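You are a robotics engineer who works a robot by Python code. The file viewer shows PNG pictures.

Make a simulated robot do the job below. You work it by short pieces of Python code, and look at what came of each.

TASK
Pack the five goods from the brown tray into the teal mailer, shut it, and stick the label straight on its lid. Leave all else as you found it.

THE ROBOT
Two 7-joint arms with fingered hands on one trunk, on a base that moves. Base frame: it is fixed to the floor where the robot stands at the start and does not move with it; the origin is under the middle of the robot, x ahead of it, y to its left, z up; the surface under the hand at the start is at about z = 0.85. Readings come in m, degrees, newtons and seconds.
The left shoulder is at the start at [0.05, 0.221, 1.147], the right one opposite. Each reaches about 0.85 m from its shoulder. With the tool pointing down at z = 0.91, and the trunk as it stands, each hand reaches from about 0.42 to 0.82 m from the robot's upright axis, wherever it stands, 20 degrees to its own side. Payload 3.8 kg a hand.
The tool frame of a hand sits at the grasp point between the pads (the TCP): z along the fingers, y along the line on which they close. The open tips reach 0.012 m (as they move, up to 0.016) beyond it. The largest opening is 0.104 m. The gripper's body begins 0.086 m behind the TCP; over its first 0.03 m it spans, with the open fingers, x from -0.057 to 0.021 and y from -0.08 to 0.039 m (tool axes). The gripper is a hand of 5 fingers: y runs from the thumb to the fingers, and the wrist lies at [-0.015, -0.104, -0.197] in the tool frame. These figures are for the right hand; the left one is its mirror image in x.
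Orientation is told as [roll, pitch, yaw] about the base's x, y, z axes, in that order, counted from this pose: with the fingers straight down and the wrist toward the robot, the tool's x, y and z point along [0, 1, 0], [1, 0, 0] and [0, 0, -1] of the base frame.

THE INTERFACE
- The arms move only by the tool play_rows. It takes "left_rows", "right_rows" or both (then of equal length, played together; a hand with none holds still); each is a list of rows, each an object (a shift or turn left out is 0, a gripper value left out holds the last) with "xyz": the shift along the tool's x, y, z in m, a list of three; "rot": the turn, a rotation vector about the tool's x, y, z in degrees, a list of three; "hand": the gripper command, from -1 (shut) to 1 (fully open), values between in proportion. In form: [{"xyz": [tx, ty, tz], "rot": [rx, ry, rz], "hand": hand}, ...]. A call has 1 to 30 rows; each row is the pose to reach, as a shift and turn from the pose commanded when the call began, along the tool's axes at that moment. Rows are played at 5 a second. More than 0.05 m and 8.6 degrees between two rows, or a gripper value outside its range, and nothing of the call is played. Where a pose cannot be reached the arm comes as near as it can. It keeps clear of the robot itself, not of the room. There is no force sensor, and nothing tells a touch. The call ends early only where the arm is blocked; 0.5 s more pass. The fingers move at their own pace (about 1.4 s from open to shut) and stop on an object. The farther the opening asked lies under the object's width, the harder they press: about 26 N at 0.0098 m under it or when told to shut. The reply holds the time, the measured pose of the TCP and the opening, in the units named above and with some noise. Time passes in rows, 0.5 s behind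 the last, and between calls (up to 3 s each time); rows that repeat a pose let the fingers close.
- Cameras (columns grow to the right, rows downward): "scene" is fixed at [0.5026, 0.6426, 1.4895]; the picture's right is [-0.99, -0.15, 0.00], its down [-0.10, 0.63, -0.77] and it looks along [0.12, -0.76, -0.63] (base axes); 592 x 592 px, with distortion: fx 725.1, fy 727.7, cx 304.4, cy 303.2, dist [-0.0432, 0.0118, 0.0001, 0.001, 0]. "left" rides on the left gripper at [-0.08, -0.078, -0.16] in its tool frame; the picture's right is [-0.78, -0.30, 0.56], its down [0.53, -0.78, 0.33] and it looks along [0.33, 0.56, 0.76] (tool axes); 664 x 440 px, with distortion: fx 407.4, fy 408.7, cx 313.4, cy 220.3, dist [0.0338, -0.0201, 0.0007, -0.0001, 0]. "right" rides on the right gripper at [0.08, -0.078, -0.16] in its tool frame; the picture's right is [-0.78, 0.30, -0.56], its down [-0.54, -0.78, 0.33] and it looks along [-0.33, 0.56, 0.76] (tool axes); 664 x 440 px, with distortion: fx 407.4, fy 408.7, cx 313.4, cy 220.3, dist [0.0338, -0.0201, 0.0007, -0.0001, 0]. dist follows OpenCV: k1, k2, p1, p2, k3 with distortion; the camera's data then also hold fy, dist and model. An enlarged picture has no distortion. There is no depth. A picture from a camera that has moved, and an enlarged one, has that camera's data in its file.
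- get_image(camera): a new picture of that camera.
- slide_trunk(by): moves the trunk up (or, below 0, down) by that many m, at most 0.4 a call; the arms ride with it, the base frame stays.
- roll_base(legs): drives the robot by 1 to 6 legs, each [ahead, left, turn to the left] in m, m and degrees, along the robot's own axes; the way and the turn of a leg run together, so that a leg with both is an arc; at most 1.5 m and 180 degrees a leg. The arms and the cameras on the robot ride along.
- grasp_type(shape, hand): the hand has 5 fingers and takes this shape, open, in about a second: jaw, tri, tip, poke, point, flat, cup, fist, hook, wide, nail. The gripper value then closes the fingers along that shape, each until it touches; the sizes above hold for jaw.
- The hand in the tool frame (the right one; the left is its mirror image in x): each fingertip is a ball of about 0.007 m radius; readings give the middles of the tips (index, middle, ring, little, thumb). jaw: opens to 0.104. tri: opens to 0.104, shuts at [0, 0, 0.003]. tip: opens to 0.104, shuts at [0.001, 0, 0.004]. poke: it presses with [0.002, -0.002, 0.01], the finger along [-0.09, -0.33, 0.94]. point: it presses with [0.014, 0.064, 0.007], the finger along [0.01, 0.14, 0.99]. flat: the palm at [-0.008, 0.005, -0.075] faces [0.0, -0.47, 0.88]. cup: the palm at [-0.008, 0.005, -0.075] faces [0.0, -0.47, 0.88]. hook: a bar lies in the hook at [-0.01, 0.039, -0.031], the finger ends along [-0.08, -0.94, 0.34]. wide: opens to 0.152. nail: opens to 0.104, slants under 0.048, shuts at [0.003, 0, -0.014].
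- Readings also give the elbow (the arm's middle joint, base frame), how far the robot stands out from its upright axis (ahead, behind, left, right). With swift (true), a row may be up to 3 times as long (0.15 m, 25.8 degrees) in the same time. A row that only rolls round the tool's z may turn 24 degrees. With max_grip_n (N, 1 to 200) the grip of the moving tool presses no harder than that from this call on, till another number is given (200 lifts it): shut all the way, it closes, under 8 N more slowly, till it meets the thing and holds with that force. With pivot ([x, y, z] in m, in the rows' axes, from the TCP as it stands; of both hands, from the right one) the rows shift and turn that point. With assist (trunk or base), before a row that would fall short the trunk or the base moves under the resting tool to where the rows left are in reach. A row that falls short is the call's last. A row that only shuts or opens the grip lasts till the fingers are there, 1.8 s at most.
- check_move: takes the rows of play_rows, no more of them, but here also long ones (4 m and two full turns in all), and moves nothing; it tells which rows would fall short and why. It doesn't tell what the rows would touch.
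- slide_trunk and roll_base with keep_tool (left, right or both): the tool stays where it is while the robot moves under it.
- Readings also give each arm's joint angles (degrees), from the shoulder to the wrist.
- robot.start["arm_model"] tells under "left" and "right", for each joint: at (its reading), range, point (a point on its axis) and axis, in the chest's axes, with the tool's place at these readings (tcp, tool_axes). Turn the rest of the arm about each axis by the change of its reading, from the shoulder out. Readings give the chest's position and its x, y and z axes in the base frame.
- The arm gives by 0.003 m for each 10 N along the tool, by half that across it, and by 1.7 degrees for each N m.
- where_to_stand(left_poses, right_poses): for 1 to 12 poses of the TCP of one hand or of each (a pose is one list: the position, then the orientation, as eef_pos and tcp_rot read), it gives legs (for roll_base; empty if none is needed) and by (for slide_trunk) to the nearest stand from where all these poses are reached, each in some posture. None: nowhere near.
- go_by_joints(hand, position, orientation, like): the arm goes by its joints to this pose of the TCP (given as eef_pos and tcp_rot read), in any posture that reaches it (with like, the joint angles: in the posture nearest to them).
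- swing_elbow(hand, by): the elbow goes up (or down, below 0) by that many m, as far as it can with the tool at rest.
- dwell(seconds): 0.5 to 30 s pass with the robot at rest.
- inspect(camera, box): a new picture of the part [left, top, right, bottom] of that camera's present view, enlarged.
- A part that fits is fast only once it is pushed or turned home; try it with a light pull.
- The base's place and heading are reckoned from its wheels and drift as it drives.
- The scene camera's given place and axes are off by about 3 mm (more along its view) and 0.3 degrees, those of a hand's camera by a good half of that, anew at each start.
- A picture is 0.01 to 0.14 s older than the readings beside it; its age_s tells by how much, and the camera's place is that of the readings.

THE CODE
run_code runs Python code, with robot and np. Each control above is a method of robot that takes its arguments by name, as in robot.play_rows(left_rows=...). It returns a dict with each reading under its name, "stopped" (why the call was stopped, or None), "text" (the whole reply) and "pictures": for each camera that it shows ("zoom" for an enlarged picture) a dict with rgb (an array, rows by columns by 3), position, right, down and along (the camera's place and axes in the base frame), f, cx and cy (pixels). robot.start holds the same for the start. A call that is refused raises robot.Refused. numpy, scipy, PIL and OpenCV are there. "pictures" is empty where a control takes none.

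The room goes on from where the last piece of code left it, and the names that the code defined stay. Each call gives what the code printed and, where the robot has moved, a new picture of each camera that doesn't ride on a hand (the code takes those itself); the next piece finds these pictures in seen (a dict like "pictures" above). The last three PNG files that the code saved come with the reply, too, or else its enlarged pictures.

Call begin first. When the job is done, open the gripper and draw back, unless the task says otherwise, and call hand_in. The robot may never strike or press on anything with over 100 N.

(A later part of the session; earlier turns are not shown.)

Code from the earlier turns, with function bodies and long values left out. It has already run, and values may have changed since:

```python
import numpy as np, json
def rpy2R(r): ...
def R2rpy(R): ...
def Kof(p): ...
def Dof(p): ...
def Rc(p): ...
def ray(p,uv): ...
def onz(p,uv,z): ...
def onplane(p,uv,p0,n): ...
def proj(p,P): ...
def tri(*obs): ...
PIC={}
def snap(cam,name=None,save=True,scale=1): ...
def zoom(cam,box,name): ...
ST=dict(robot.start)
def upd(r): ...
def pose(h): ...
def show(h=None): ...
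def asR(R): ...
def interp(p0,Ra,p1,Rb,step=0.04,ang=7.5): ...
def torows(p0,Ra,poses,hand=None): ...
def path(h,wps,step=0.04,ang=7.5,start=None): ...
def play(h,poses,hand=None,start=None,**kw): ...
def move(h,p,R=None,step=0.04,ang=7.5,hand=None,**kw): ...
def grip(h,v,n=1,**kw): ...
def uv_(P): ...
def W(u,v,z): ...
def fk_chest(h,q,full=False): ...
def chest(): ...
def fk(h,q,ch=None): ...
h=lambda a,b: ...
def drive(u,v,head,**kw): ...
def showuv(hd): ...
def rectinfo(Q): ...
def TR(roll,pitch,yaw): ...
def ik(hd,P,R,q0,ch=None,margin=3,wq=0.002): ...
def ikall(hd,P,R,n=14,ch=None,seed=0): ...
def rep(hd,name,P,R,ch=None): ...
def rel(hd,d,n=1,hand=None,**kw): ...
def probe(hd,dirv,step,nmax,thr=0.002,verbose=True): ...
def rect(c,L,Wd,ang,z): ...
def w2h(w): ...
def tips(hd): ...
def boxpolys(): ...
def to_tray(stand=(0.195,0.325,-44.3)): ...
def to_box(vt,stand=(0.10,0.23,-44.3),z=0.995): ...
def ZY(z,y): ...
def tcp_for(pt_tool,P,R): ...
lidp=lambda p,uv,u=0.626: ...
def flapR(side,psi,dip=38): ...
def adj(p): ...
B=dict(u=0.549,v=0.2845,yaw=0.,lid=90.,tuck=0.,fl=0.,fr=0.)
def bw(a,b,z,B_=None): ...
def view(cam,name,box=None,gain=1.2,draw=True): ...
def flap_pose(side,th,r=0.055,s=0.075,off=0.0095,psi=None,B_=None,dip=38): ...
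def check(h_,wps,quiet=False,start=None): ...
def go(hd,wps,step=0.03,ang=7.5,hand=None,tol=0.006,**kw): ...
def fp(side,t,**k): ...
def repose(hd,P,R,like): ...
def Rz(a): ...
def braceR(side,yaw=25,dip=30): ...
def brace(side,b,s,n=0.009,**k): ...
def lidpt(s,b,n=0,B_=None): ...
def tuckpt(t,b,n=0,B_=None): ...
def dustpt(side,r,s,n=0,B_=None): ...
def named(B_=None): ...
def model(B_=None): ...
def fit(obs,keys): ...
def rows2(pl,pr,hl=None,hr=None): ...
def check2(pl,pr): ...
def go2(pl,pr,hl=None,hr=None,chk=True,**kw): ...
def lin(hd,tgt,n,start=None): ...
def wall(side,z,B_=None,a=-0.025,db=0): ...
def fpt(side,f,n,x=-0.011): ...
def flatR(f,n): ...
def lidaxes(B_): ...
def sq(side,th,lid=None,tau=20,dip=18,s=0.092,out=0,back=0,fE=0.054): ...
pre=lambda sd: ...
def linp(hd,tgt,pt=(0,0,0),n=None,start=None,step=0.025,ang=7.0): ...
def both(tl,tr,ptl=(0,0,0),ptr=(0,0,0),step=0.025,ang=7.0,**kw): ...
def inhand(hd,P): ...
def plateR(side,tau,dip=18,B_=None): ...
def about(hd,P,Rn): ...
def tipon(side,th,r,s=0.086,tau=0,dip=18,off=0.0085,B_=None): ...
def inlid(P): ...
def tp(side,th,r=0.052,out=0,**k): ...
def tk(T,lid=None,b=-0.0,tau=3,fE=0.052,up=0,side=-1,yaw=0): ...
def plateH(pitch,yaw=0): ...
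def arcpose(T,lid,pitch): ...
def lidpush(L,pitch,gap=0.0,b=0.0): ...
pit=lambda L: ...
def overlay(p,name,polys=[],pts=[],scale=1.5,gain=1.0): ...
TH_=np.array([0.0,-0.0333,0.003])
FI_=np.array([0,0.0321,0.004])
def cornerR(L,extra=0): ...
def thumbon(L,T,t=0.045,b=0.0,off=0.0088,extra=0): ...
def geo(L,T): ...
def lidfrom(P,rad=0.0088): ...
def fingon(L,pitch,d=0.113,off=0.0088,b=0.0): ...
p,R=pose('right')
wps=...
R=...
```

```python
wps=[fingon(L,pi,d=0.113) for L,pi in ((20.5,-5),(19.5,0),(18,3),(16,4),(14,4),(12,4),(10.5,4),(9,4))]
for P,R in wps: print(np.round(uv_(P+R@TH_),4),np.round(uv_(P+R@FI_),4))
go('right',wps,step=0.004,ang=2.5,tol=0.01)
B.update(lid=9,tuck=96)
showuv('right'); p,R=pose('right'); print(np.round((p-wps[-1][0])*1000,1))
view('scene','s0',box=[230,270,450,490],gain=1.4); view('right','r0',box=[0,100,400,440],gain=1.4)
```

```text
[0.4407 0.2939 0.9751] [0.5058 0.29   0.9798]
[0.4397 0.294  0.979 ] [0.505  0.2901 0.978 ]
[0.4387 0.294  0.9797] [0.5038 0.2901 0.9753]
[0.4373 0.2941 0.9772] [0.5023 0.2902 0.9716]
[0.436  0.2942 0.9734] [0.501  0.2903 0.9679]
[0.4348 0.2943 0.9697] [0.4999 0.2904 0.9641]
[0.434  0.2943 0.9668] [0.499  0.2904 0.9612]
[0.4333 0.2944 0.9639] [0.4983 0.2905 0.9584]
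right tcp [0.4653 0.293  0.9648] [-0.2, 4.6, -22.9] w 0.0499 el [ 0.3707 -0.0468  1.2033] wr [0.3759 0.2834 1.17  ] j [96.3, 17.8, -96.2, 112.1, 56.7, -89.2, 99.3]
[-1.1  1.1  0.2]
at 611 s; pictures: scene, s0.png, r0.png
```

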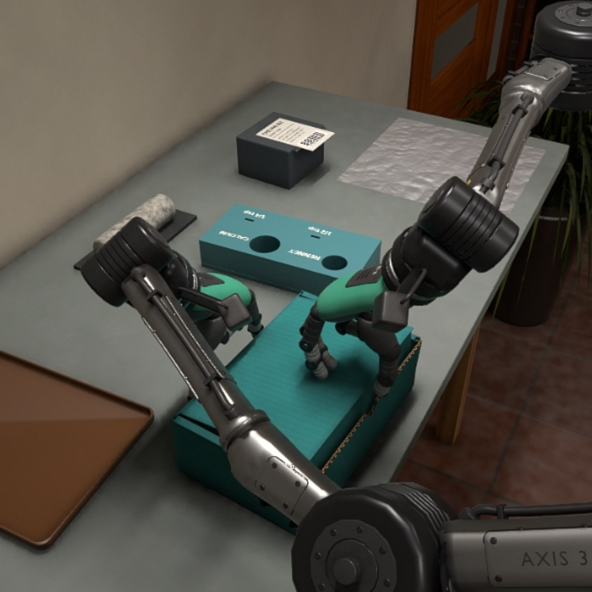

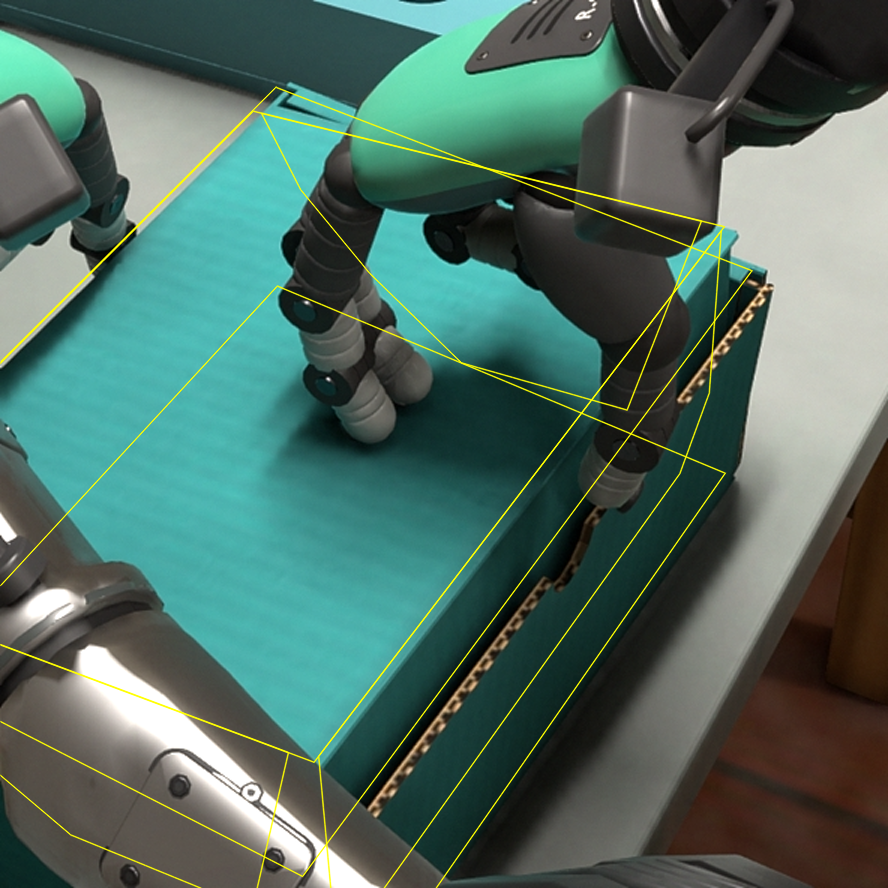

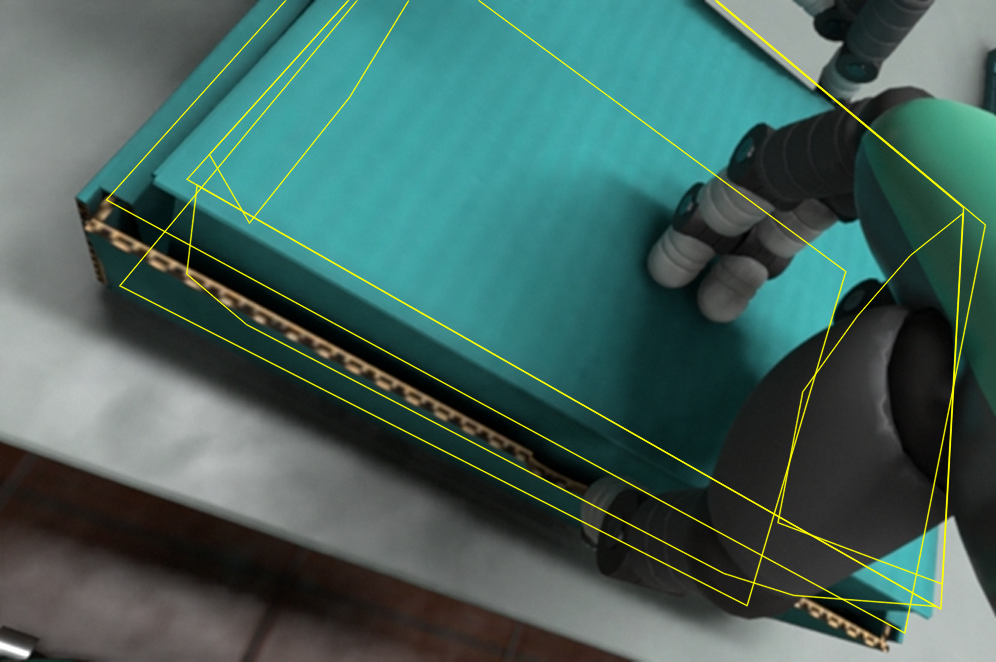

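```python
B['u']=0.5245
for L in (7,5,3.5,2,1,0,-0.7):
    w=fingon(L,4,d=0.110)
    go('right',[w],step=0.003,ang=2.5,tol=0.012)
    p,R=pose('right'); print(L,np.round((p-w[0])*1000,1),np.round(uv_(np.array(tips('right')[0])),4),np.round(uv_(np.array(tips('right')[1])),4))
    if (p-w[0])[2]>0.003: break
B.update(lid=0,tuck=90)
view('scene','s0',box=[230,270,450,490],gain=1.4,draw=False); view('right','r0',gain=1.4,draw=False); view('left','l0',gain=1.4,draw=False)
```

```text
7 [0.6 1.  1.6] [0.497  0.3001 0.956 ] [0.4962 0.2824 0.9568]
5 [ 1.3 -2.8 -1.3] [0.4981 0.2967 0.9499] [0.4973 0.2791 0.9501]
3.5 [-1.2  2.1  0.3] [0.4936 0.3005 0.9482] [0.4928 0.2829 0.9483]
2 [-0.3 -1.4 -0.6] [0.4947 0.2979 0.9444] [0.4946 0.2799 0.9451]
1 [ 1.  -0.1 -0. ] [0.4959 0.2997 0.9427] [0.4951 0.2816 0.9435]
0 [-1.5  0.5  0.3] [0.4931 0.2995 0.941 ] [0.4923 0.2814 0.9416]
-0.7 [-0.4 -1.   1.1] [0.4949 0.2975 0.94  ] [0.4939 0.2803 0.9417]
at 621 s; pictures: scene, s0.png, r0.png, l0.png
```

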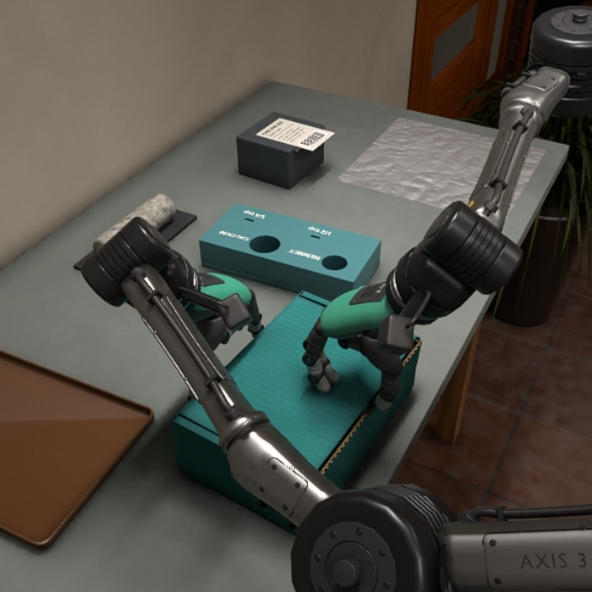

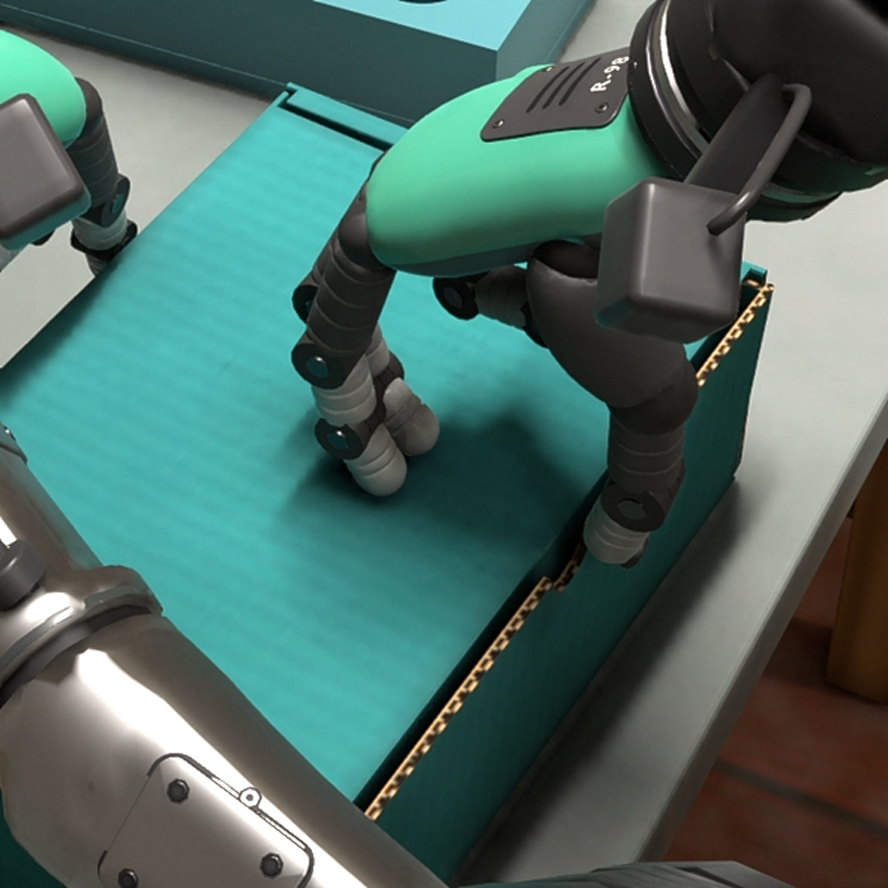

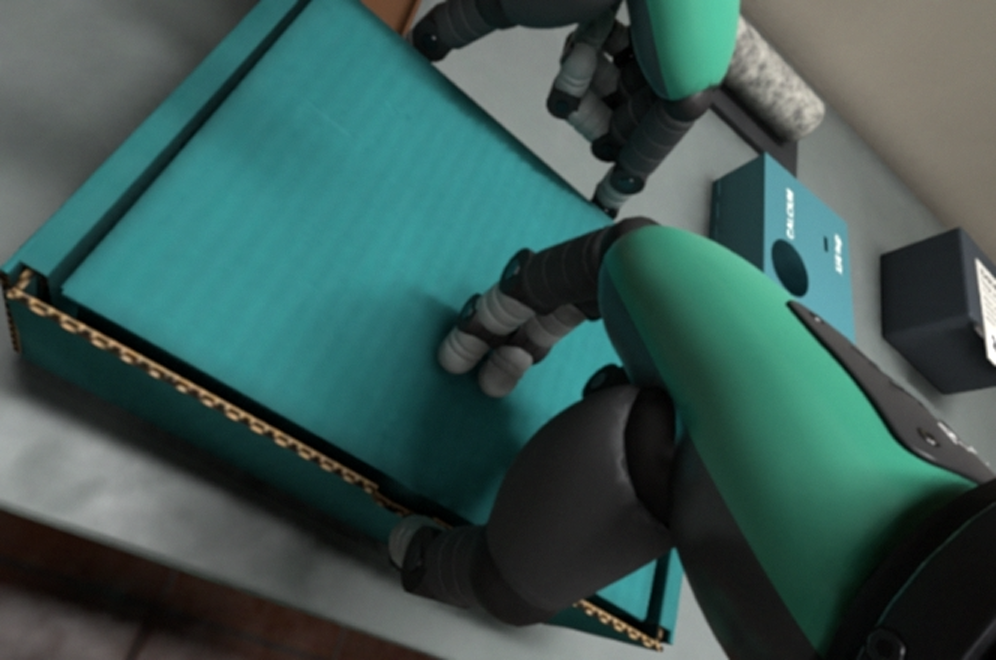

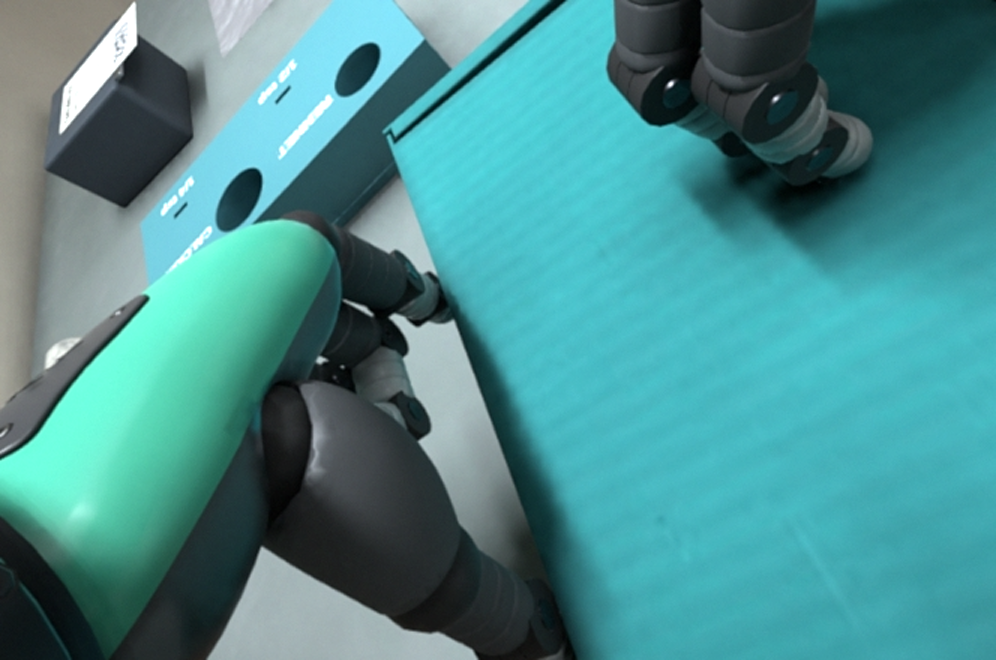

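```python
for L in (-1.3,-1.8):
    w=fingon(L,4,d=0.110)
    go('right',[w],step=0.003,ang=2.5,tol=0.012)
    p,R=pose('right'); print(L,np.round((p-w[0])*1000,1),np.round(uv_(np.array(tips('right')[0])),4),np.round(uv_(np.array(tips('right')[1])),4))
    if (p-w[0])[2]>0.003: break
upd(robot.dwell(seconds=1.0))
view('right','r0',gain=1.4,draw=False)
for L in (0,2,4,6):
    go('right',[fingon(L,4,d=0.110)],step=0.002,ang=2.5,tol=0.012)
view('right','r1',gain=1.4,draw=False); view('scene','s0',box=[230,270,450,490],gain=1.4,draw=False)
```

```text
-1.3 [ 1.7 -0.1  1.3] [0.496  0.2997 0.9394] [0.4955 0.2822 0.9401]
-1.8 [1.2 0.6 2.8] [0.4954 0.3003 0.9405] [0.4963 0.2829 0.9406]
at 632 s; pictures: scene, r0.png, r1.png, s0.png
```

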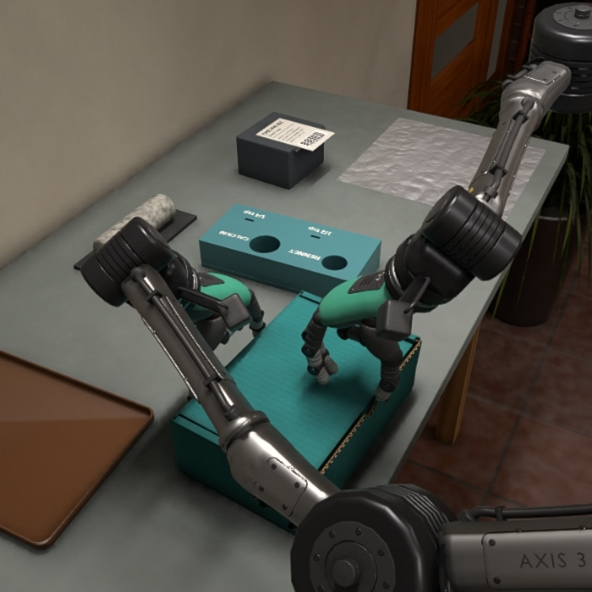

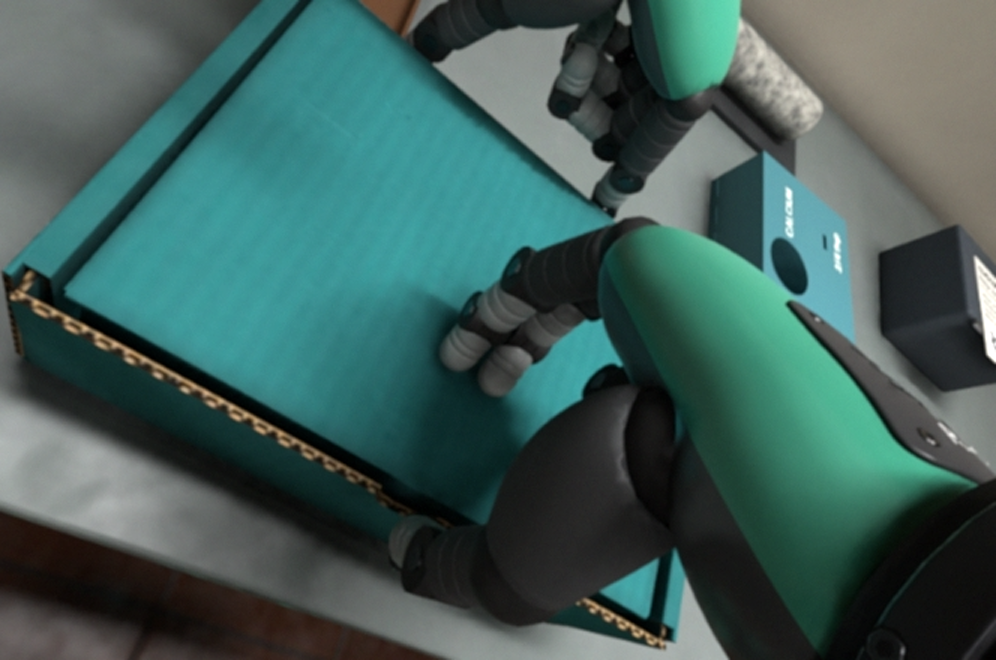

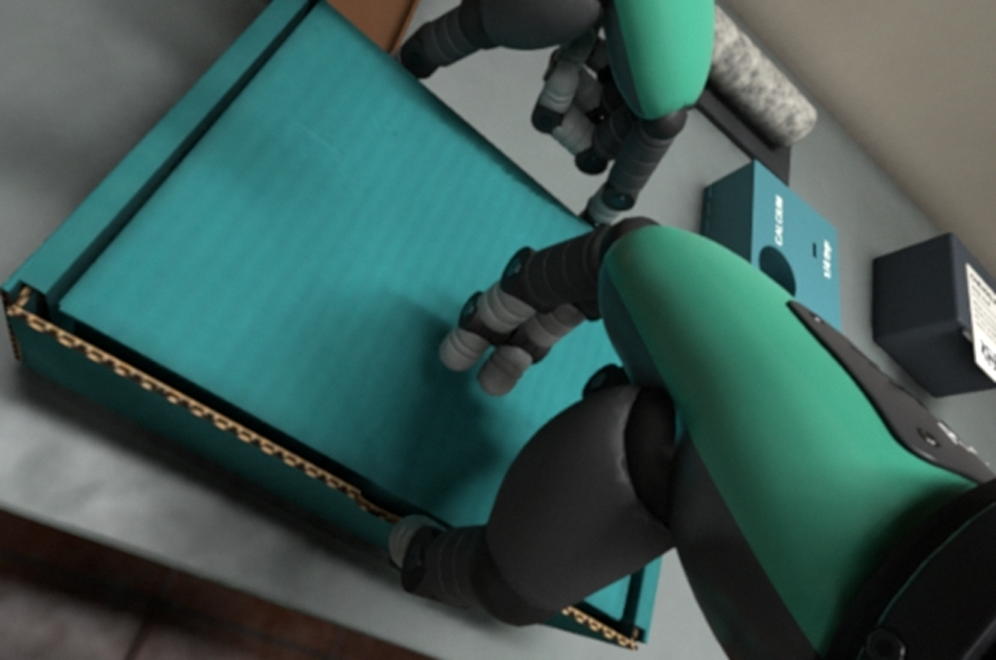

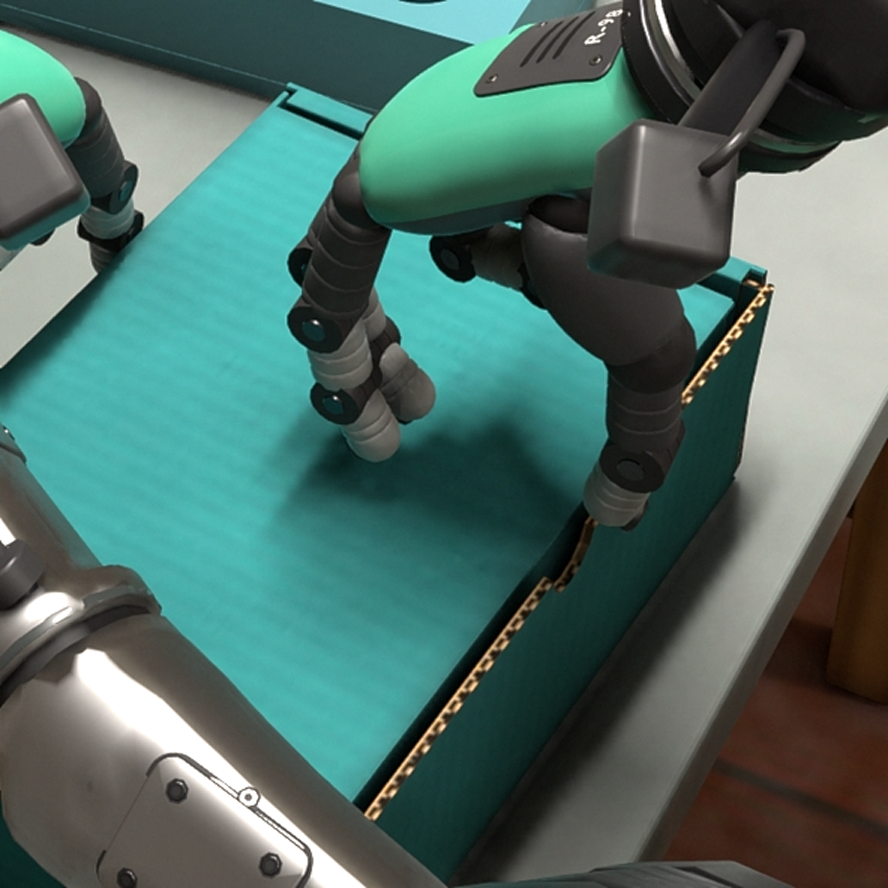

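```python
showuv('left'); print(np.round([uv_(np.array(t)) for t in tips('left')],4))
p,R=pose('right')
go('right',[(p+np.array([0,0,0.03]),R),(W(0.46,0.20,1.06),TR(0,0,0))],step=0.02)
pl,Rl=pose('left'); q=uv_(pl)
go('left',[(W(q[0]+0.006,q[1],q[2]+0.004),Rl),(W(q[0]+0.008,q[1],q[2]+0.04),Rl),(W(q[0]+0.008,q[1],q[2]+0.10),Rl)],step=0.012)
showuv('left'); showuv('right')
view('right','r1',gain=1.3,draw=False)
```

```text
left tcp [0.6158 0.2996 0.9227] [0.2, -0.1, -113.2] w 0.0906 el [0.3372 0.5228 1.0615] wr [0.6369 0.4023 1.1192] j [61.9, 16.8, -40.0, 63.0, 76.7, -88.4, -64.2]
[[0.6123 0.2419 0.9207]
 [0.625  0.3032 0.9702]
 [0.6415 0.3043 0.9774]
 [0.6528 0.306  0.984 ]
 [0.6199 0.3589 0.9218]]
left tcp [0.625  0.3009 1.0225] [0.2, -0.1, -113.2] w 0.0906 el [0.3566 0.5179 1.1039] wr [0.644  0.4033 1.2202] j [71.5, 15.3, -37.3, 62.0, 78.6, -96.7, -58.6]
right tcp [0.4597 0.2001 1.06  ] [0.0, -0.2, -19.6] w 0.0501 el [ 0.3214 -0.1451  1.2453] wr [0.3544 0.1834 1.2573] j [105.4, 38.9, -88.4, 128.7, 64.1, -90.9, 89.2]
at 639 s; pictures: scene, r1.png
```

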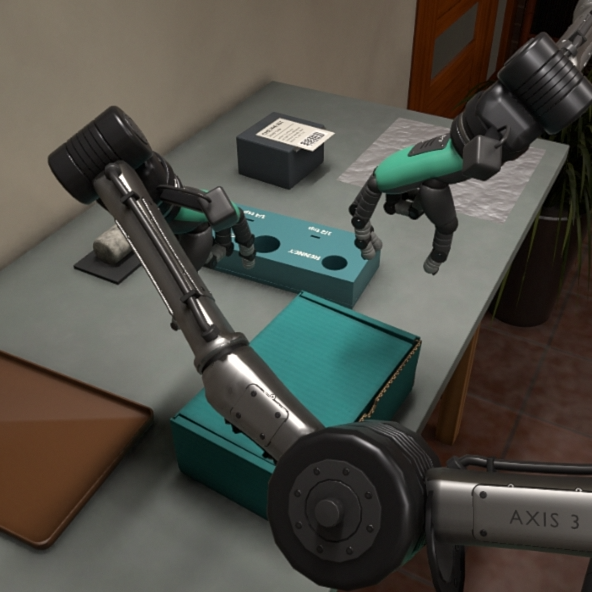

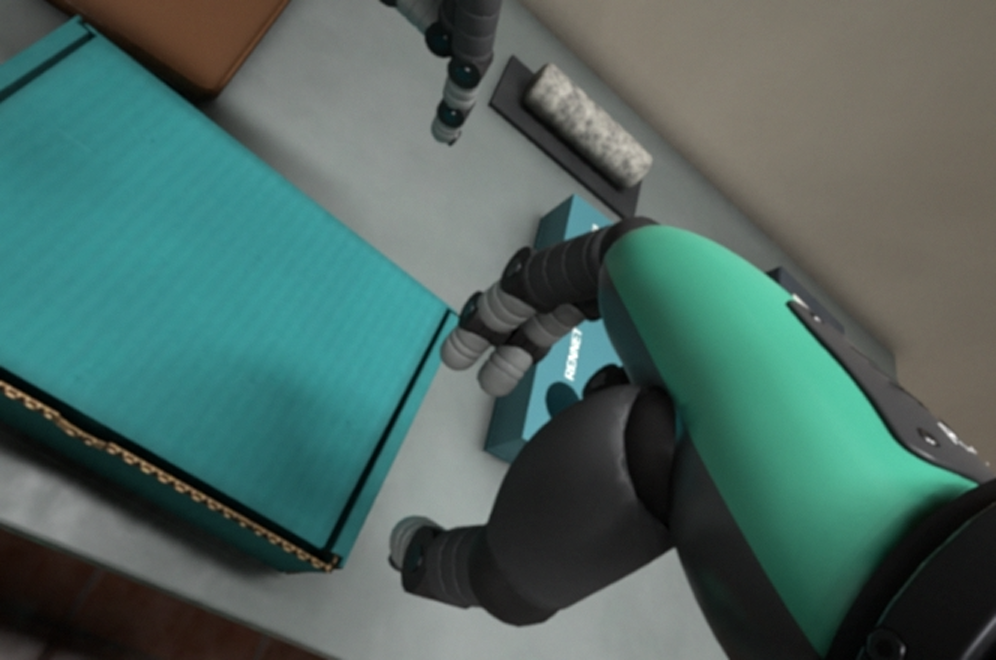

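```python
pl,Rl=pose('left')
try:
    go('left',[(W(0.60,0.40,1.06),TR(0,0,-60)),(W(0.52,0.50,1.06),TR(0,-10,-20)),(W(0.44,0.56,1.02),TR(0,-25,0))],step=0.03)
except Exception as e: print(e)
showuv('left')
view('scene','s0',box=[160,270,440,550],gain=1.3,draw=False)
view('scene','s1',box=[235,95,345,205],gain=1.0,draw=False)
```

```text
left hand would fall short: row 14, 15 (row 14: joint 4 at its end (1 is at the shoulder); short by 0.018 m and 4.0 degrees; the last pose is in reach with the trunk moved by 0.1 m; with assist the robot looks for a place from which the rows are in reach)
not in reach
left tcp [0.625  0.3009 1.0225] [0.2, -0.1, -113.2] w 0.0906 el [0.3566 0.5179 1.1039] wr [0.644  0.4033 1.2202] j [71.5, 15.3, -37.3, 62.0, 78.6, -96.7, -58.6]
at 642 s; pictures: scene, s0.png, s1.png
```

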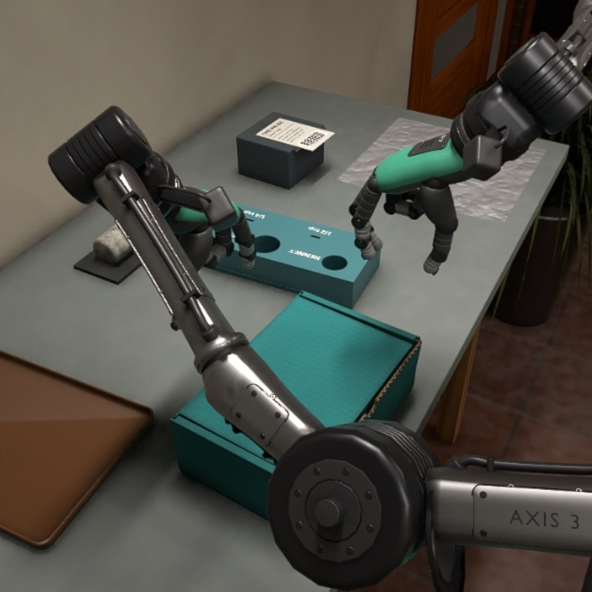

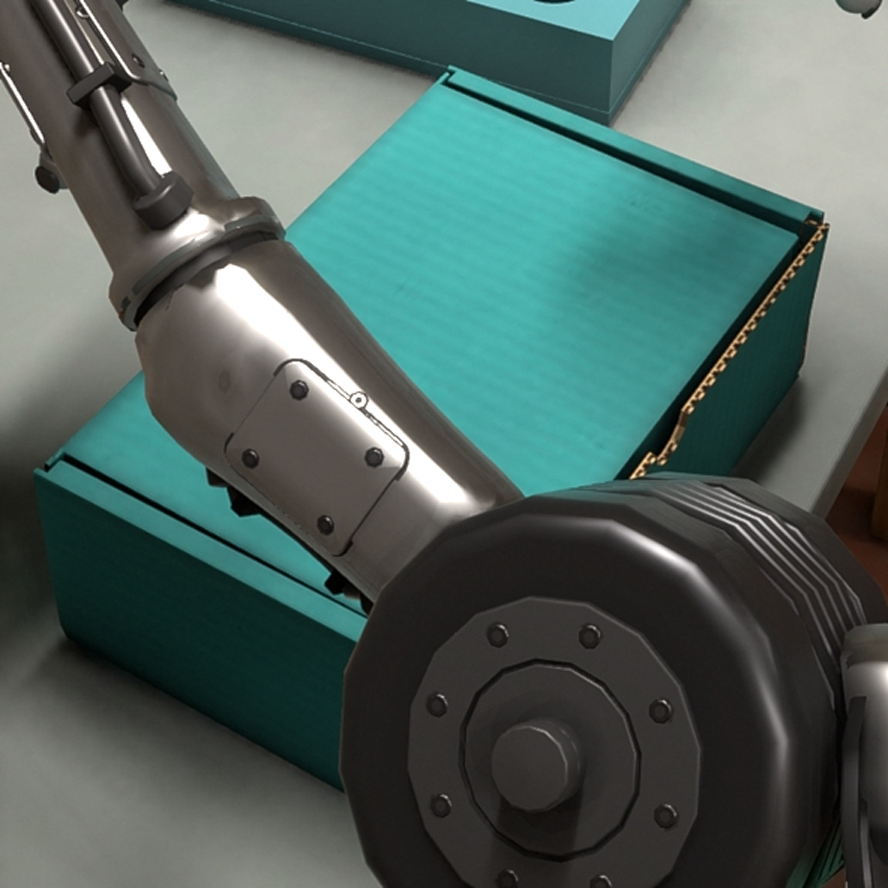

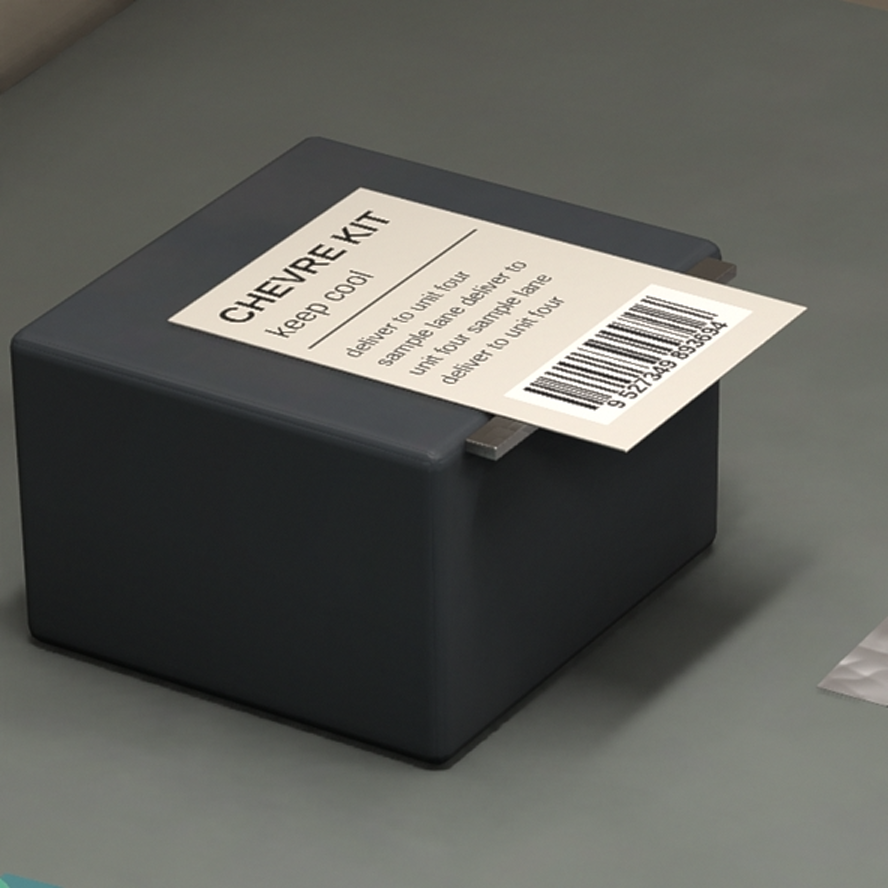

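```python
s1=adj(PIC['s1'])
bot={'BL':h(28,638),'FL':h(440,770),'FR':h(717,545)}
for k,v in bot.items(): print(k,np.round(uv_(onz(s1,v,0.85)),4))
for z in (0.915,0.92,0.925,0.93):
    print(z,[np.round(uv_(onz(s1,h(*v),z))[:2],4).tolist() for v in [(12,340),(435,457),(722,250),(315,136)]])
    print('   lab',[np.round(uv_(onz(s1,h(*v),z))[:2],4).tolist() for v in [(168,320),(625,451),(807,307),(361,188)]])
try:
    go('left',[(W(0.60,0.40,1.06),TR(0,0,-60)),(W(0.55,0.52,1.06),TR(0,0,-20)),(W(0.52,0.62,1.02),TR(0,0,10))],step=0.03)
except Exception as e: print(e)
showuv('left')
```

```text
BL [ 0.905  -0.1715  0.85  ]
FL [ 0.7974 -0.1651  0.85  ]
FR [ 0.7904 -0.2811  0.85  ]
0.915 [[0.9118, -0.1828], [0.8056, -0.1795], [0.7969, -0.2939], [0.9055, -0.3019]]
   lab [[0.8871, -0.2068], [0.772, -0.2005], [0.768, -0.2779], [0.8828, -0.2833]]
0.92 [[0.9062, -0.1745], [0.8009, -0.1711], [0.7923, -0.2846], [0.8999, -0.2925]]
   lab [[0.8817, -0.1983], [0.7676, -0.192], [0.7636, -0.2687], [0.8774, -0.2741]]
0.925 [[0.9005, -0.1661], [0.7962, -0.1628], [0.7876, -0.2752], [0.8943, -0.2832]]
   lab [[0.8763, -0.1897], [0.7632, -0.1835], [0.7592, -0.2595], [0.872, -0.2649]]
0.93 [[0.8949, -0.1578], [0.7915, -0.1545], [0.783, -0.2659], [0.8887, -0.2738]]
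   lab [[0.8708, -0.1811], [0.7587, -0.175], [0.7548, -0.2503], [0.8666, -0.2556]]
left tcp [0.519  0.6205 1.0205] [0.1, -0.1, -9.6] w 0.0906 el [0.1312 0.7275 1.0898] wr [0.4128 0.6167 1.2176] j [12.9, 66.4, 7.1, 119.9, 54.4, -83.7, 33.6]
at 648 s; pictures: scene
```

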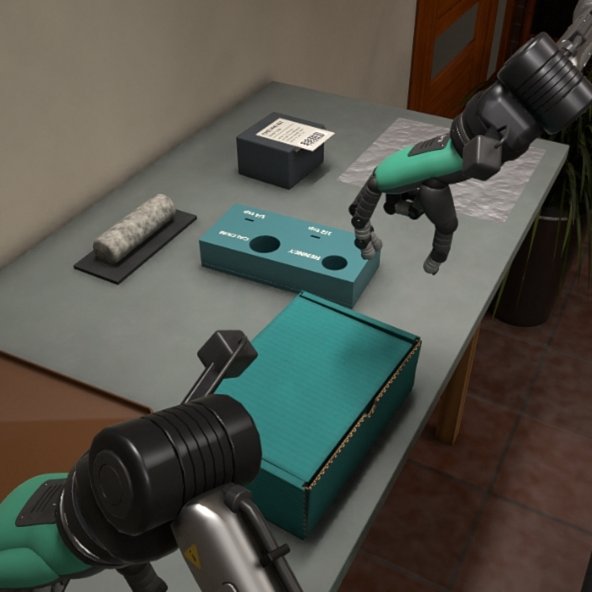

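```python
def labR(al,yaw,up=False):
    a,y=np.radians(al),np.radians(yaw); d=np.array([np.cos(y),np.sin(y),0])
    z=d*np.cos(a)+np.array([0,0,-np.sin(a)]); yy=-d*np.sin(a)+np.array([0,0,-np.cos(a)])
    return ZY(z,-yy if up else yy)
for nm,P,R in [('pick',W(0.775,-0.227,0.922),labR(0,-3)),('place',W(0.495,0.288,0.985),labR(30,-3.4))]:
    print(nm)
    for q in ikall('right',P,R,n=24):
        pts=fk('right',q)[2]; print('  ',np.round(q).astype(int),'el',np.round(uv_(pts[3]),2),'wr',np.round(uv_(pts[5]),2))
showuv('right')
```

```text
pick
   [ 103   45 -144   60   59   -2 -113] el [ 0.3  -0.18  1.21] wr [ 0.58 -0.2   1.03]
   [  55   49  -51   59   57  -30 -169] el [ 0.25 -0.19  1.08] wr [ 0.58 -0.2   1.03]
   [ 42  30  -5  59  36 -45 169] el [ 0.26 -0.13  1.01] wr [ 0.58 -0.2   1.03]
   [  44   13   22   59 -161   52  -29] el [ 0.28 -0.06  1.  ] wr [ 0.58 -0.2   1.03]
   [  42   27   -1   60 -146   46  -14] el [ 0.26 -0.12  1.01] wr [ 0.58 -0.2   1.03]
   [  77   54  -92   60   68  -19 -155] el [ 0.27 -0.2   1.14] wr [ 0.58 -0.2   1.03]
   [  87   53 -110   59   72  -14 -148] el [ 0.28 -0.2   1.16] wr [ 0.58 -0.2   1.03]
   [  55   49  -51   59   57  -30 -169] el [ 0.25 -0.19  1.08] wr [ 0.58 -0.2   1.03]
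   [ 75  -9  88  59 158  51 -72] el [0.36 0.03 1.1 ] wr [ 0.58 -0.2   1.03]
   [ 100   47 -136   59 -106    5   47] el [ 0.3  -0.18  1.2 ] wr [ 0.58 -0.2   1.03]
   [  46   41  -27   60 -133   38    1] el [ 0.25 -0.17  1.04] wr [ 0.58 -0.2   1.03]
   [ 72  -9  82  59 161  52 -69] el [0.35 0.03 1.08] wr [ 0.58 -0.2   1.03]
   [ 49   5  36  59  10 -54 141] el [ 0.3  -0.03  1.  ] wr [ 0.58 -0.2   1.03]
   [  55   49  -51   59   56  -30 -169] el [ 0.25 -0.19  1.08] wr [ 0.58 -0.2   1.03]
   [ 60  -5  61  59  -6 -54 124] el [0.33 0.02 1.04] wr [ 0.58 -0.2   1.03]
   [ 76  -9  90  60 156  51 -74] el [0.36 0.03 1.1 ] wr [ 0.58 -0.2   1.03]
   [  44   13   22   59 -161   52  -29] el [ 0.28 -0.06  1.  ] wr [ 0.58 -0.2   1.03]
   [ 52   1  45  59   4 -55 135] el [ 0.31 -0.01  1.01] wr [ 0.58 -0.2   1.03]
place
   [ 113    9 -109  108   79  -75  -76] el [ 0.37 -0.    1.28] wr [0.38 0.31 1.17]
   [  68    9  -71  108 -137  110   85] el [ 0.35 -0.    1.07] wr [0.38 0.31 1.17]
   [  72   10  -75  108   47 -107  -93] el [ 0.36 -0.01  1.09] wr [0.38 0.31 1.17]
   [ 86  13 -86 108  59 -97 -85] el [ 0.37 -0.02  1.15] wr [0.38 0.31 1.17]
   [ 154  -19 -138  108  -53   31   92] el [0.24 0.13 1.42] wr [0.38 0.31 1.17]
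right tcp [0.4597 0.2001 1.06  ] [0.1, -0.2, -19.6] w 0.0501 el [ 0.3227 -0.144   1.2409] wr [0.3551 0.1846 1.2559] j [105.4, 38.9, -88.3, 128.7, 64.2, -91.0, 89.2]
at 648 s; pictures: none, as the robot has not moved
```

```python
c0,Rc0=chest(); print(uv_(c0))
def chs(du,dv,dz=0): return (c0+W(du,dv,dz),Rc0)
for du,dv,dz in [(0,0,0),(0.05,-0.15,0),(0.08,-0.3,0),(0.1,-0.4,0),(0.08,-0.3,-0.08)]:
    print('base shift',du,dv,dz)
    for like in ([55,49,-51,59,57,-30,-160],[77,54,-92,60,68,-19,-140],[46,41,-27,60,-133,38,1]):
        q,e=ik('right',W(0.775,-0.227,0.922),labR(4,-3),like,chs(du,dv,dz)); pts=fk('right',q,chs(du,dv,dz))[2]
        print('  ',round(e,4),np.round(q).astype(int),'el',np.round(uv_(pts[3]),2))
for du,dv,dz in [(0,0,0),(0,0.1,0),(-0.05,0.1,0)]:
    print('place shift',du,dv,dz)
    for like in ([86,13,-86,108,59,-97,-85],[68,9,-71,108,-137,110,85]):
        q,e=ik('right',W(0.495,0.288,0.985),labR(30,-3.4),like,chs(du,dv,dz)); pts=fk('right',q,chs(du,dv,dz))[2]
        print('  ',round(e,4),np.round(q).astype(int),'el',np.round(uv_(pts[3]),2))
```

```text
[0.0453 0.2397 1.201 ]
base shift 0 0 0
   0.0001 [  61   50  -59   58   62  -33 -169] el [ 0.26 -0.19  1.1 ]
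   0.0001 [  81   53  -96   58   76  -23 -161] el [ 0.27 -0.2   1.15]
   0.0 [  48   41  -28   58 -132   43    0] el [ 0.26 -0.16  1.05]
base shift 0.05 -0.15 0
   0.0 [  50   51  -55   89   30  -49 -134] el [ 0.29 -0.34  1.07]
   0.0 [  78   56  -92   89   35  -41 -115] el [ 0.31 -0.36  1.14]
   0.0002 [  36   39  -30   89 -156   55   31] el [ 0.28 -0.31  1.01]
base shift 0.08 -0.3 0
   0.0 [  49   36  -58   96   14  -66 -121] el [ 0.35 -0.43  1.03]
   0.0 [  74   41  -89   96   24  -60 -102] el [ 0.39 -0.45  1.11]
   0.0001 [  60   40  -72   96 -161   63   68] el [ 0.37 -0.45  1.07]
base shift 0.1 -0.4 0
   0.0001 [  50   22  -61   94    6  -75 -117] el [ 0.39 -0.47  1.01]
   0.0 [ 72  27 -89  94  20 -70 -97] el [ 0.44 -0.49  1.09]
   0.0 [  72   27  -88   94 -160   70   83] el [ 0.44 -0.49  1.09]
base shift 0.08 -0.3 -0.08
   0.0 [  57   37  -56  102   22  -74 -124] el [ 0.37 -0.44  0.98]
   0.0 [  83   44  -88  102   34  -66 -106] el [ 0.39 -0.46  1.07]
   0.0 [  54   35  -52  102 -160   75   53] el [ 0.36 -0.43  0.97]
place shift 0 0 0
   0.0 [ 86  13 -86 108  59 -97 -85] el [ 0.37 -0.02  1.15]
   0.0 [  68    9  -71  108 -137  110   85] el [ 0.35 -0.    1.07]
place shift 0 0.1 0
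   0.0 [ 85  33 -85 123  60 -95 -90] el [ 0.34 -0.02  1.15]
   0.0 [  64   28  -66  123 -134  108   80] el [0.32 0.   1.07]
place shift -0.05 0.1 0
   0.0 [ 86  31 -85 113  60 -91 -97] el [ 0.3  -0.01  1.16]
   0.0 [  67   27  -66  113 -133  103   74] el [0.28 0.01 1.08]
at 648 s; pictures: none, as the robot has not moved
```

```python
go('right',[(W(0.48,0.12,1.10),TR(0,-15,0))],step=0.03)
drive(0.10,-0.012,-19.6,keep_tool='left')
showuv('left'); showuv('right')
q,e=ik('right',W(0.64,-0.21,1.07),labR(20,-3),[72,41,-89,100,24,-70,-100]); print(np.round(q),e)
q0=np.array(ST['right_joint angles'])
for f in np.linspace(0,1,7):
    P,R,pts=fk('right',q0+(q-q0)*f); print(np.round(uv_(P),3),'cam',np.round(uv_(P+R@np.array([0.08,-0.078,-0.16])),3),'el',np.round(uv_(pts[3]),2))
```

```text
base uv [ 0.0976 -0.0116  0.    ] -19.6
left tcp [0.5188 0.6189 1.02  ] [0.2, 0.0, -9.6] w 0.0906 el [0.1475 0.4794 1.082 ] wr [0.4124 0.6163 1.2167] j [-0.2, 62.4, 39.6, 86.5, 64.2, -81.4, -11.8]
right tcp [ 0.5311 -0.1319  1.1005] [-0.2, -15.2, -19.5] w 0.0501 el [ 0.309  -0.4677  1.2423] wr [ 0.3795 -0.1456  1.2629] j [108.0, 58.3, -88.5, 140.3, 52.5, -85.8, 82.9]
[  88.   57.  -76.  120.   61.  -85. -115.] 0.00019415554649315086
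[ 0.531 -0.131  1.099] cam [ 0.415 -0.051  1.233] el [ 0.31 -0.47  1.24]
[ 0.54  -0.157  1.088] cam [ 0.402 -0.069  1.194] el [ 0.31 -0.47  1.23]
[ 0.554 -0.183  1.084] cam [ 0.394 -0.109  1.168] el [ 0.31 -0.46  1.22]
[ 0.574 -0.203  1.084] cam [ 0.398 -0.162  1.158] el [ 0.31 -0.46  1.21]
[ 0.598 -0.214  1.084] cam [ 0.42  -0.217  1.164] el [ 0.32 -0.46  1.2 ]
[ 0.621 -0.216  1.08 ] cam [ 0.459 -0.26   1.18 ] el [ 0.32 -0.46  1.19]
[ 0.64 -0.21  1.07] cam [ 0.512 -0.283  1.198] el [ 0.32 -0.46  1.18]
at 657 s; pictures: scene
```

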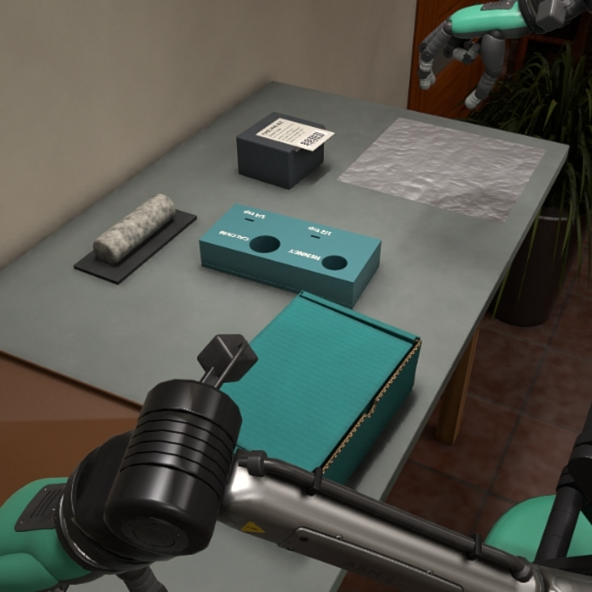

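```python
repose('right',W(0.64,-0.21,1.07),labR(20,-3),[80,50,-80,118,50,-85,-112])
view('right','r0',gain=1.1,draw=False)
```

```text
[  85.   56.  -73.  120.   60.  -86. -116.]
right tcp [ 0.6395 -0.2105  1.0697] [-0.2, 70.2, 157.6] w 0.0501 el [ 0.3152 -0.4599  1.1776] wr [ 0.4909 -0.1885  1.2354] j [84.4, 56.4, -72.3, 120.2, 59.6, -86.0, -116.2]
at 663 s; pictures: scene, r0.png
```

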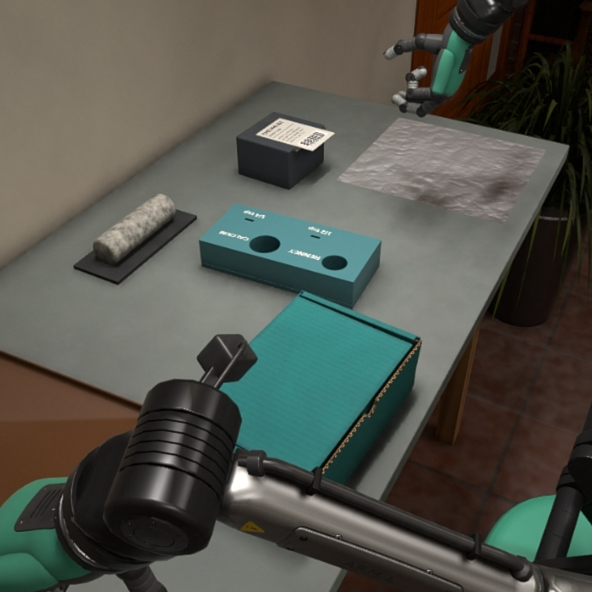

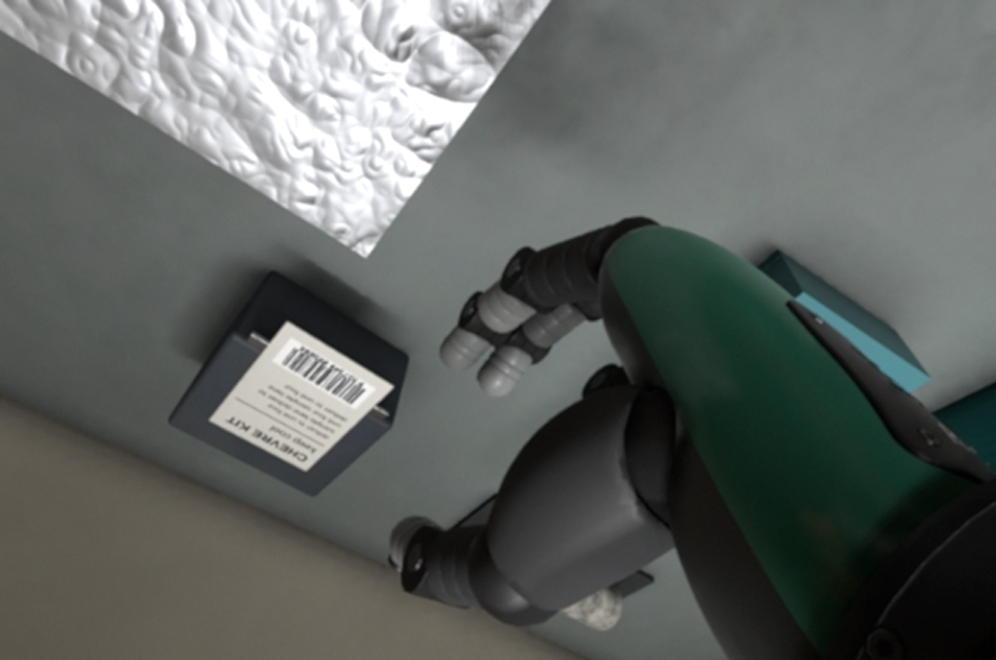

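```python
view('right','la',box=[100,170,290,340],gain=1.0,draw=False)
grip('right',w2h(0.03),max_grip_n=10)
go('right',[(W(0.68,-0.225,1.0),labR(10,-3)),(W(0.715,-0.227,0.945),labR(4,-3))],step=0.02)
showuv('right'); p,R=pose('right'); print(np.round((np.array(tips('right'))-p)@R,4))
view('right','lb',gain=1.0,draw=False)
view('scene','s1',box=[260,60,440,240],gain=1.3,draw=False)
```

```text
right tcp [ 0.7159 -0.2268  0.9457] [1.9, 85.7, 159.1] w 0.0315 el [ 0.3147 -0.4463  1.1164] wr [ 0.5268 -0.2013  1.0646] j [68.7, 52.6, -81.5, 107.0, 24.7, -61.3, -106.9]
[[ 0.0085  0.0222  0.0039]
 [-0.009   0.0213  0.0035]
 [-0.0248 -0.0076 -0.0549]
 [-0.0364 -0.0073 -0.0609]
 [ 0.0006 -0.0229  0.003 ]]
at 671 s; pictures: scene, la.png, lb.png, s1.png
```

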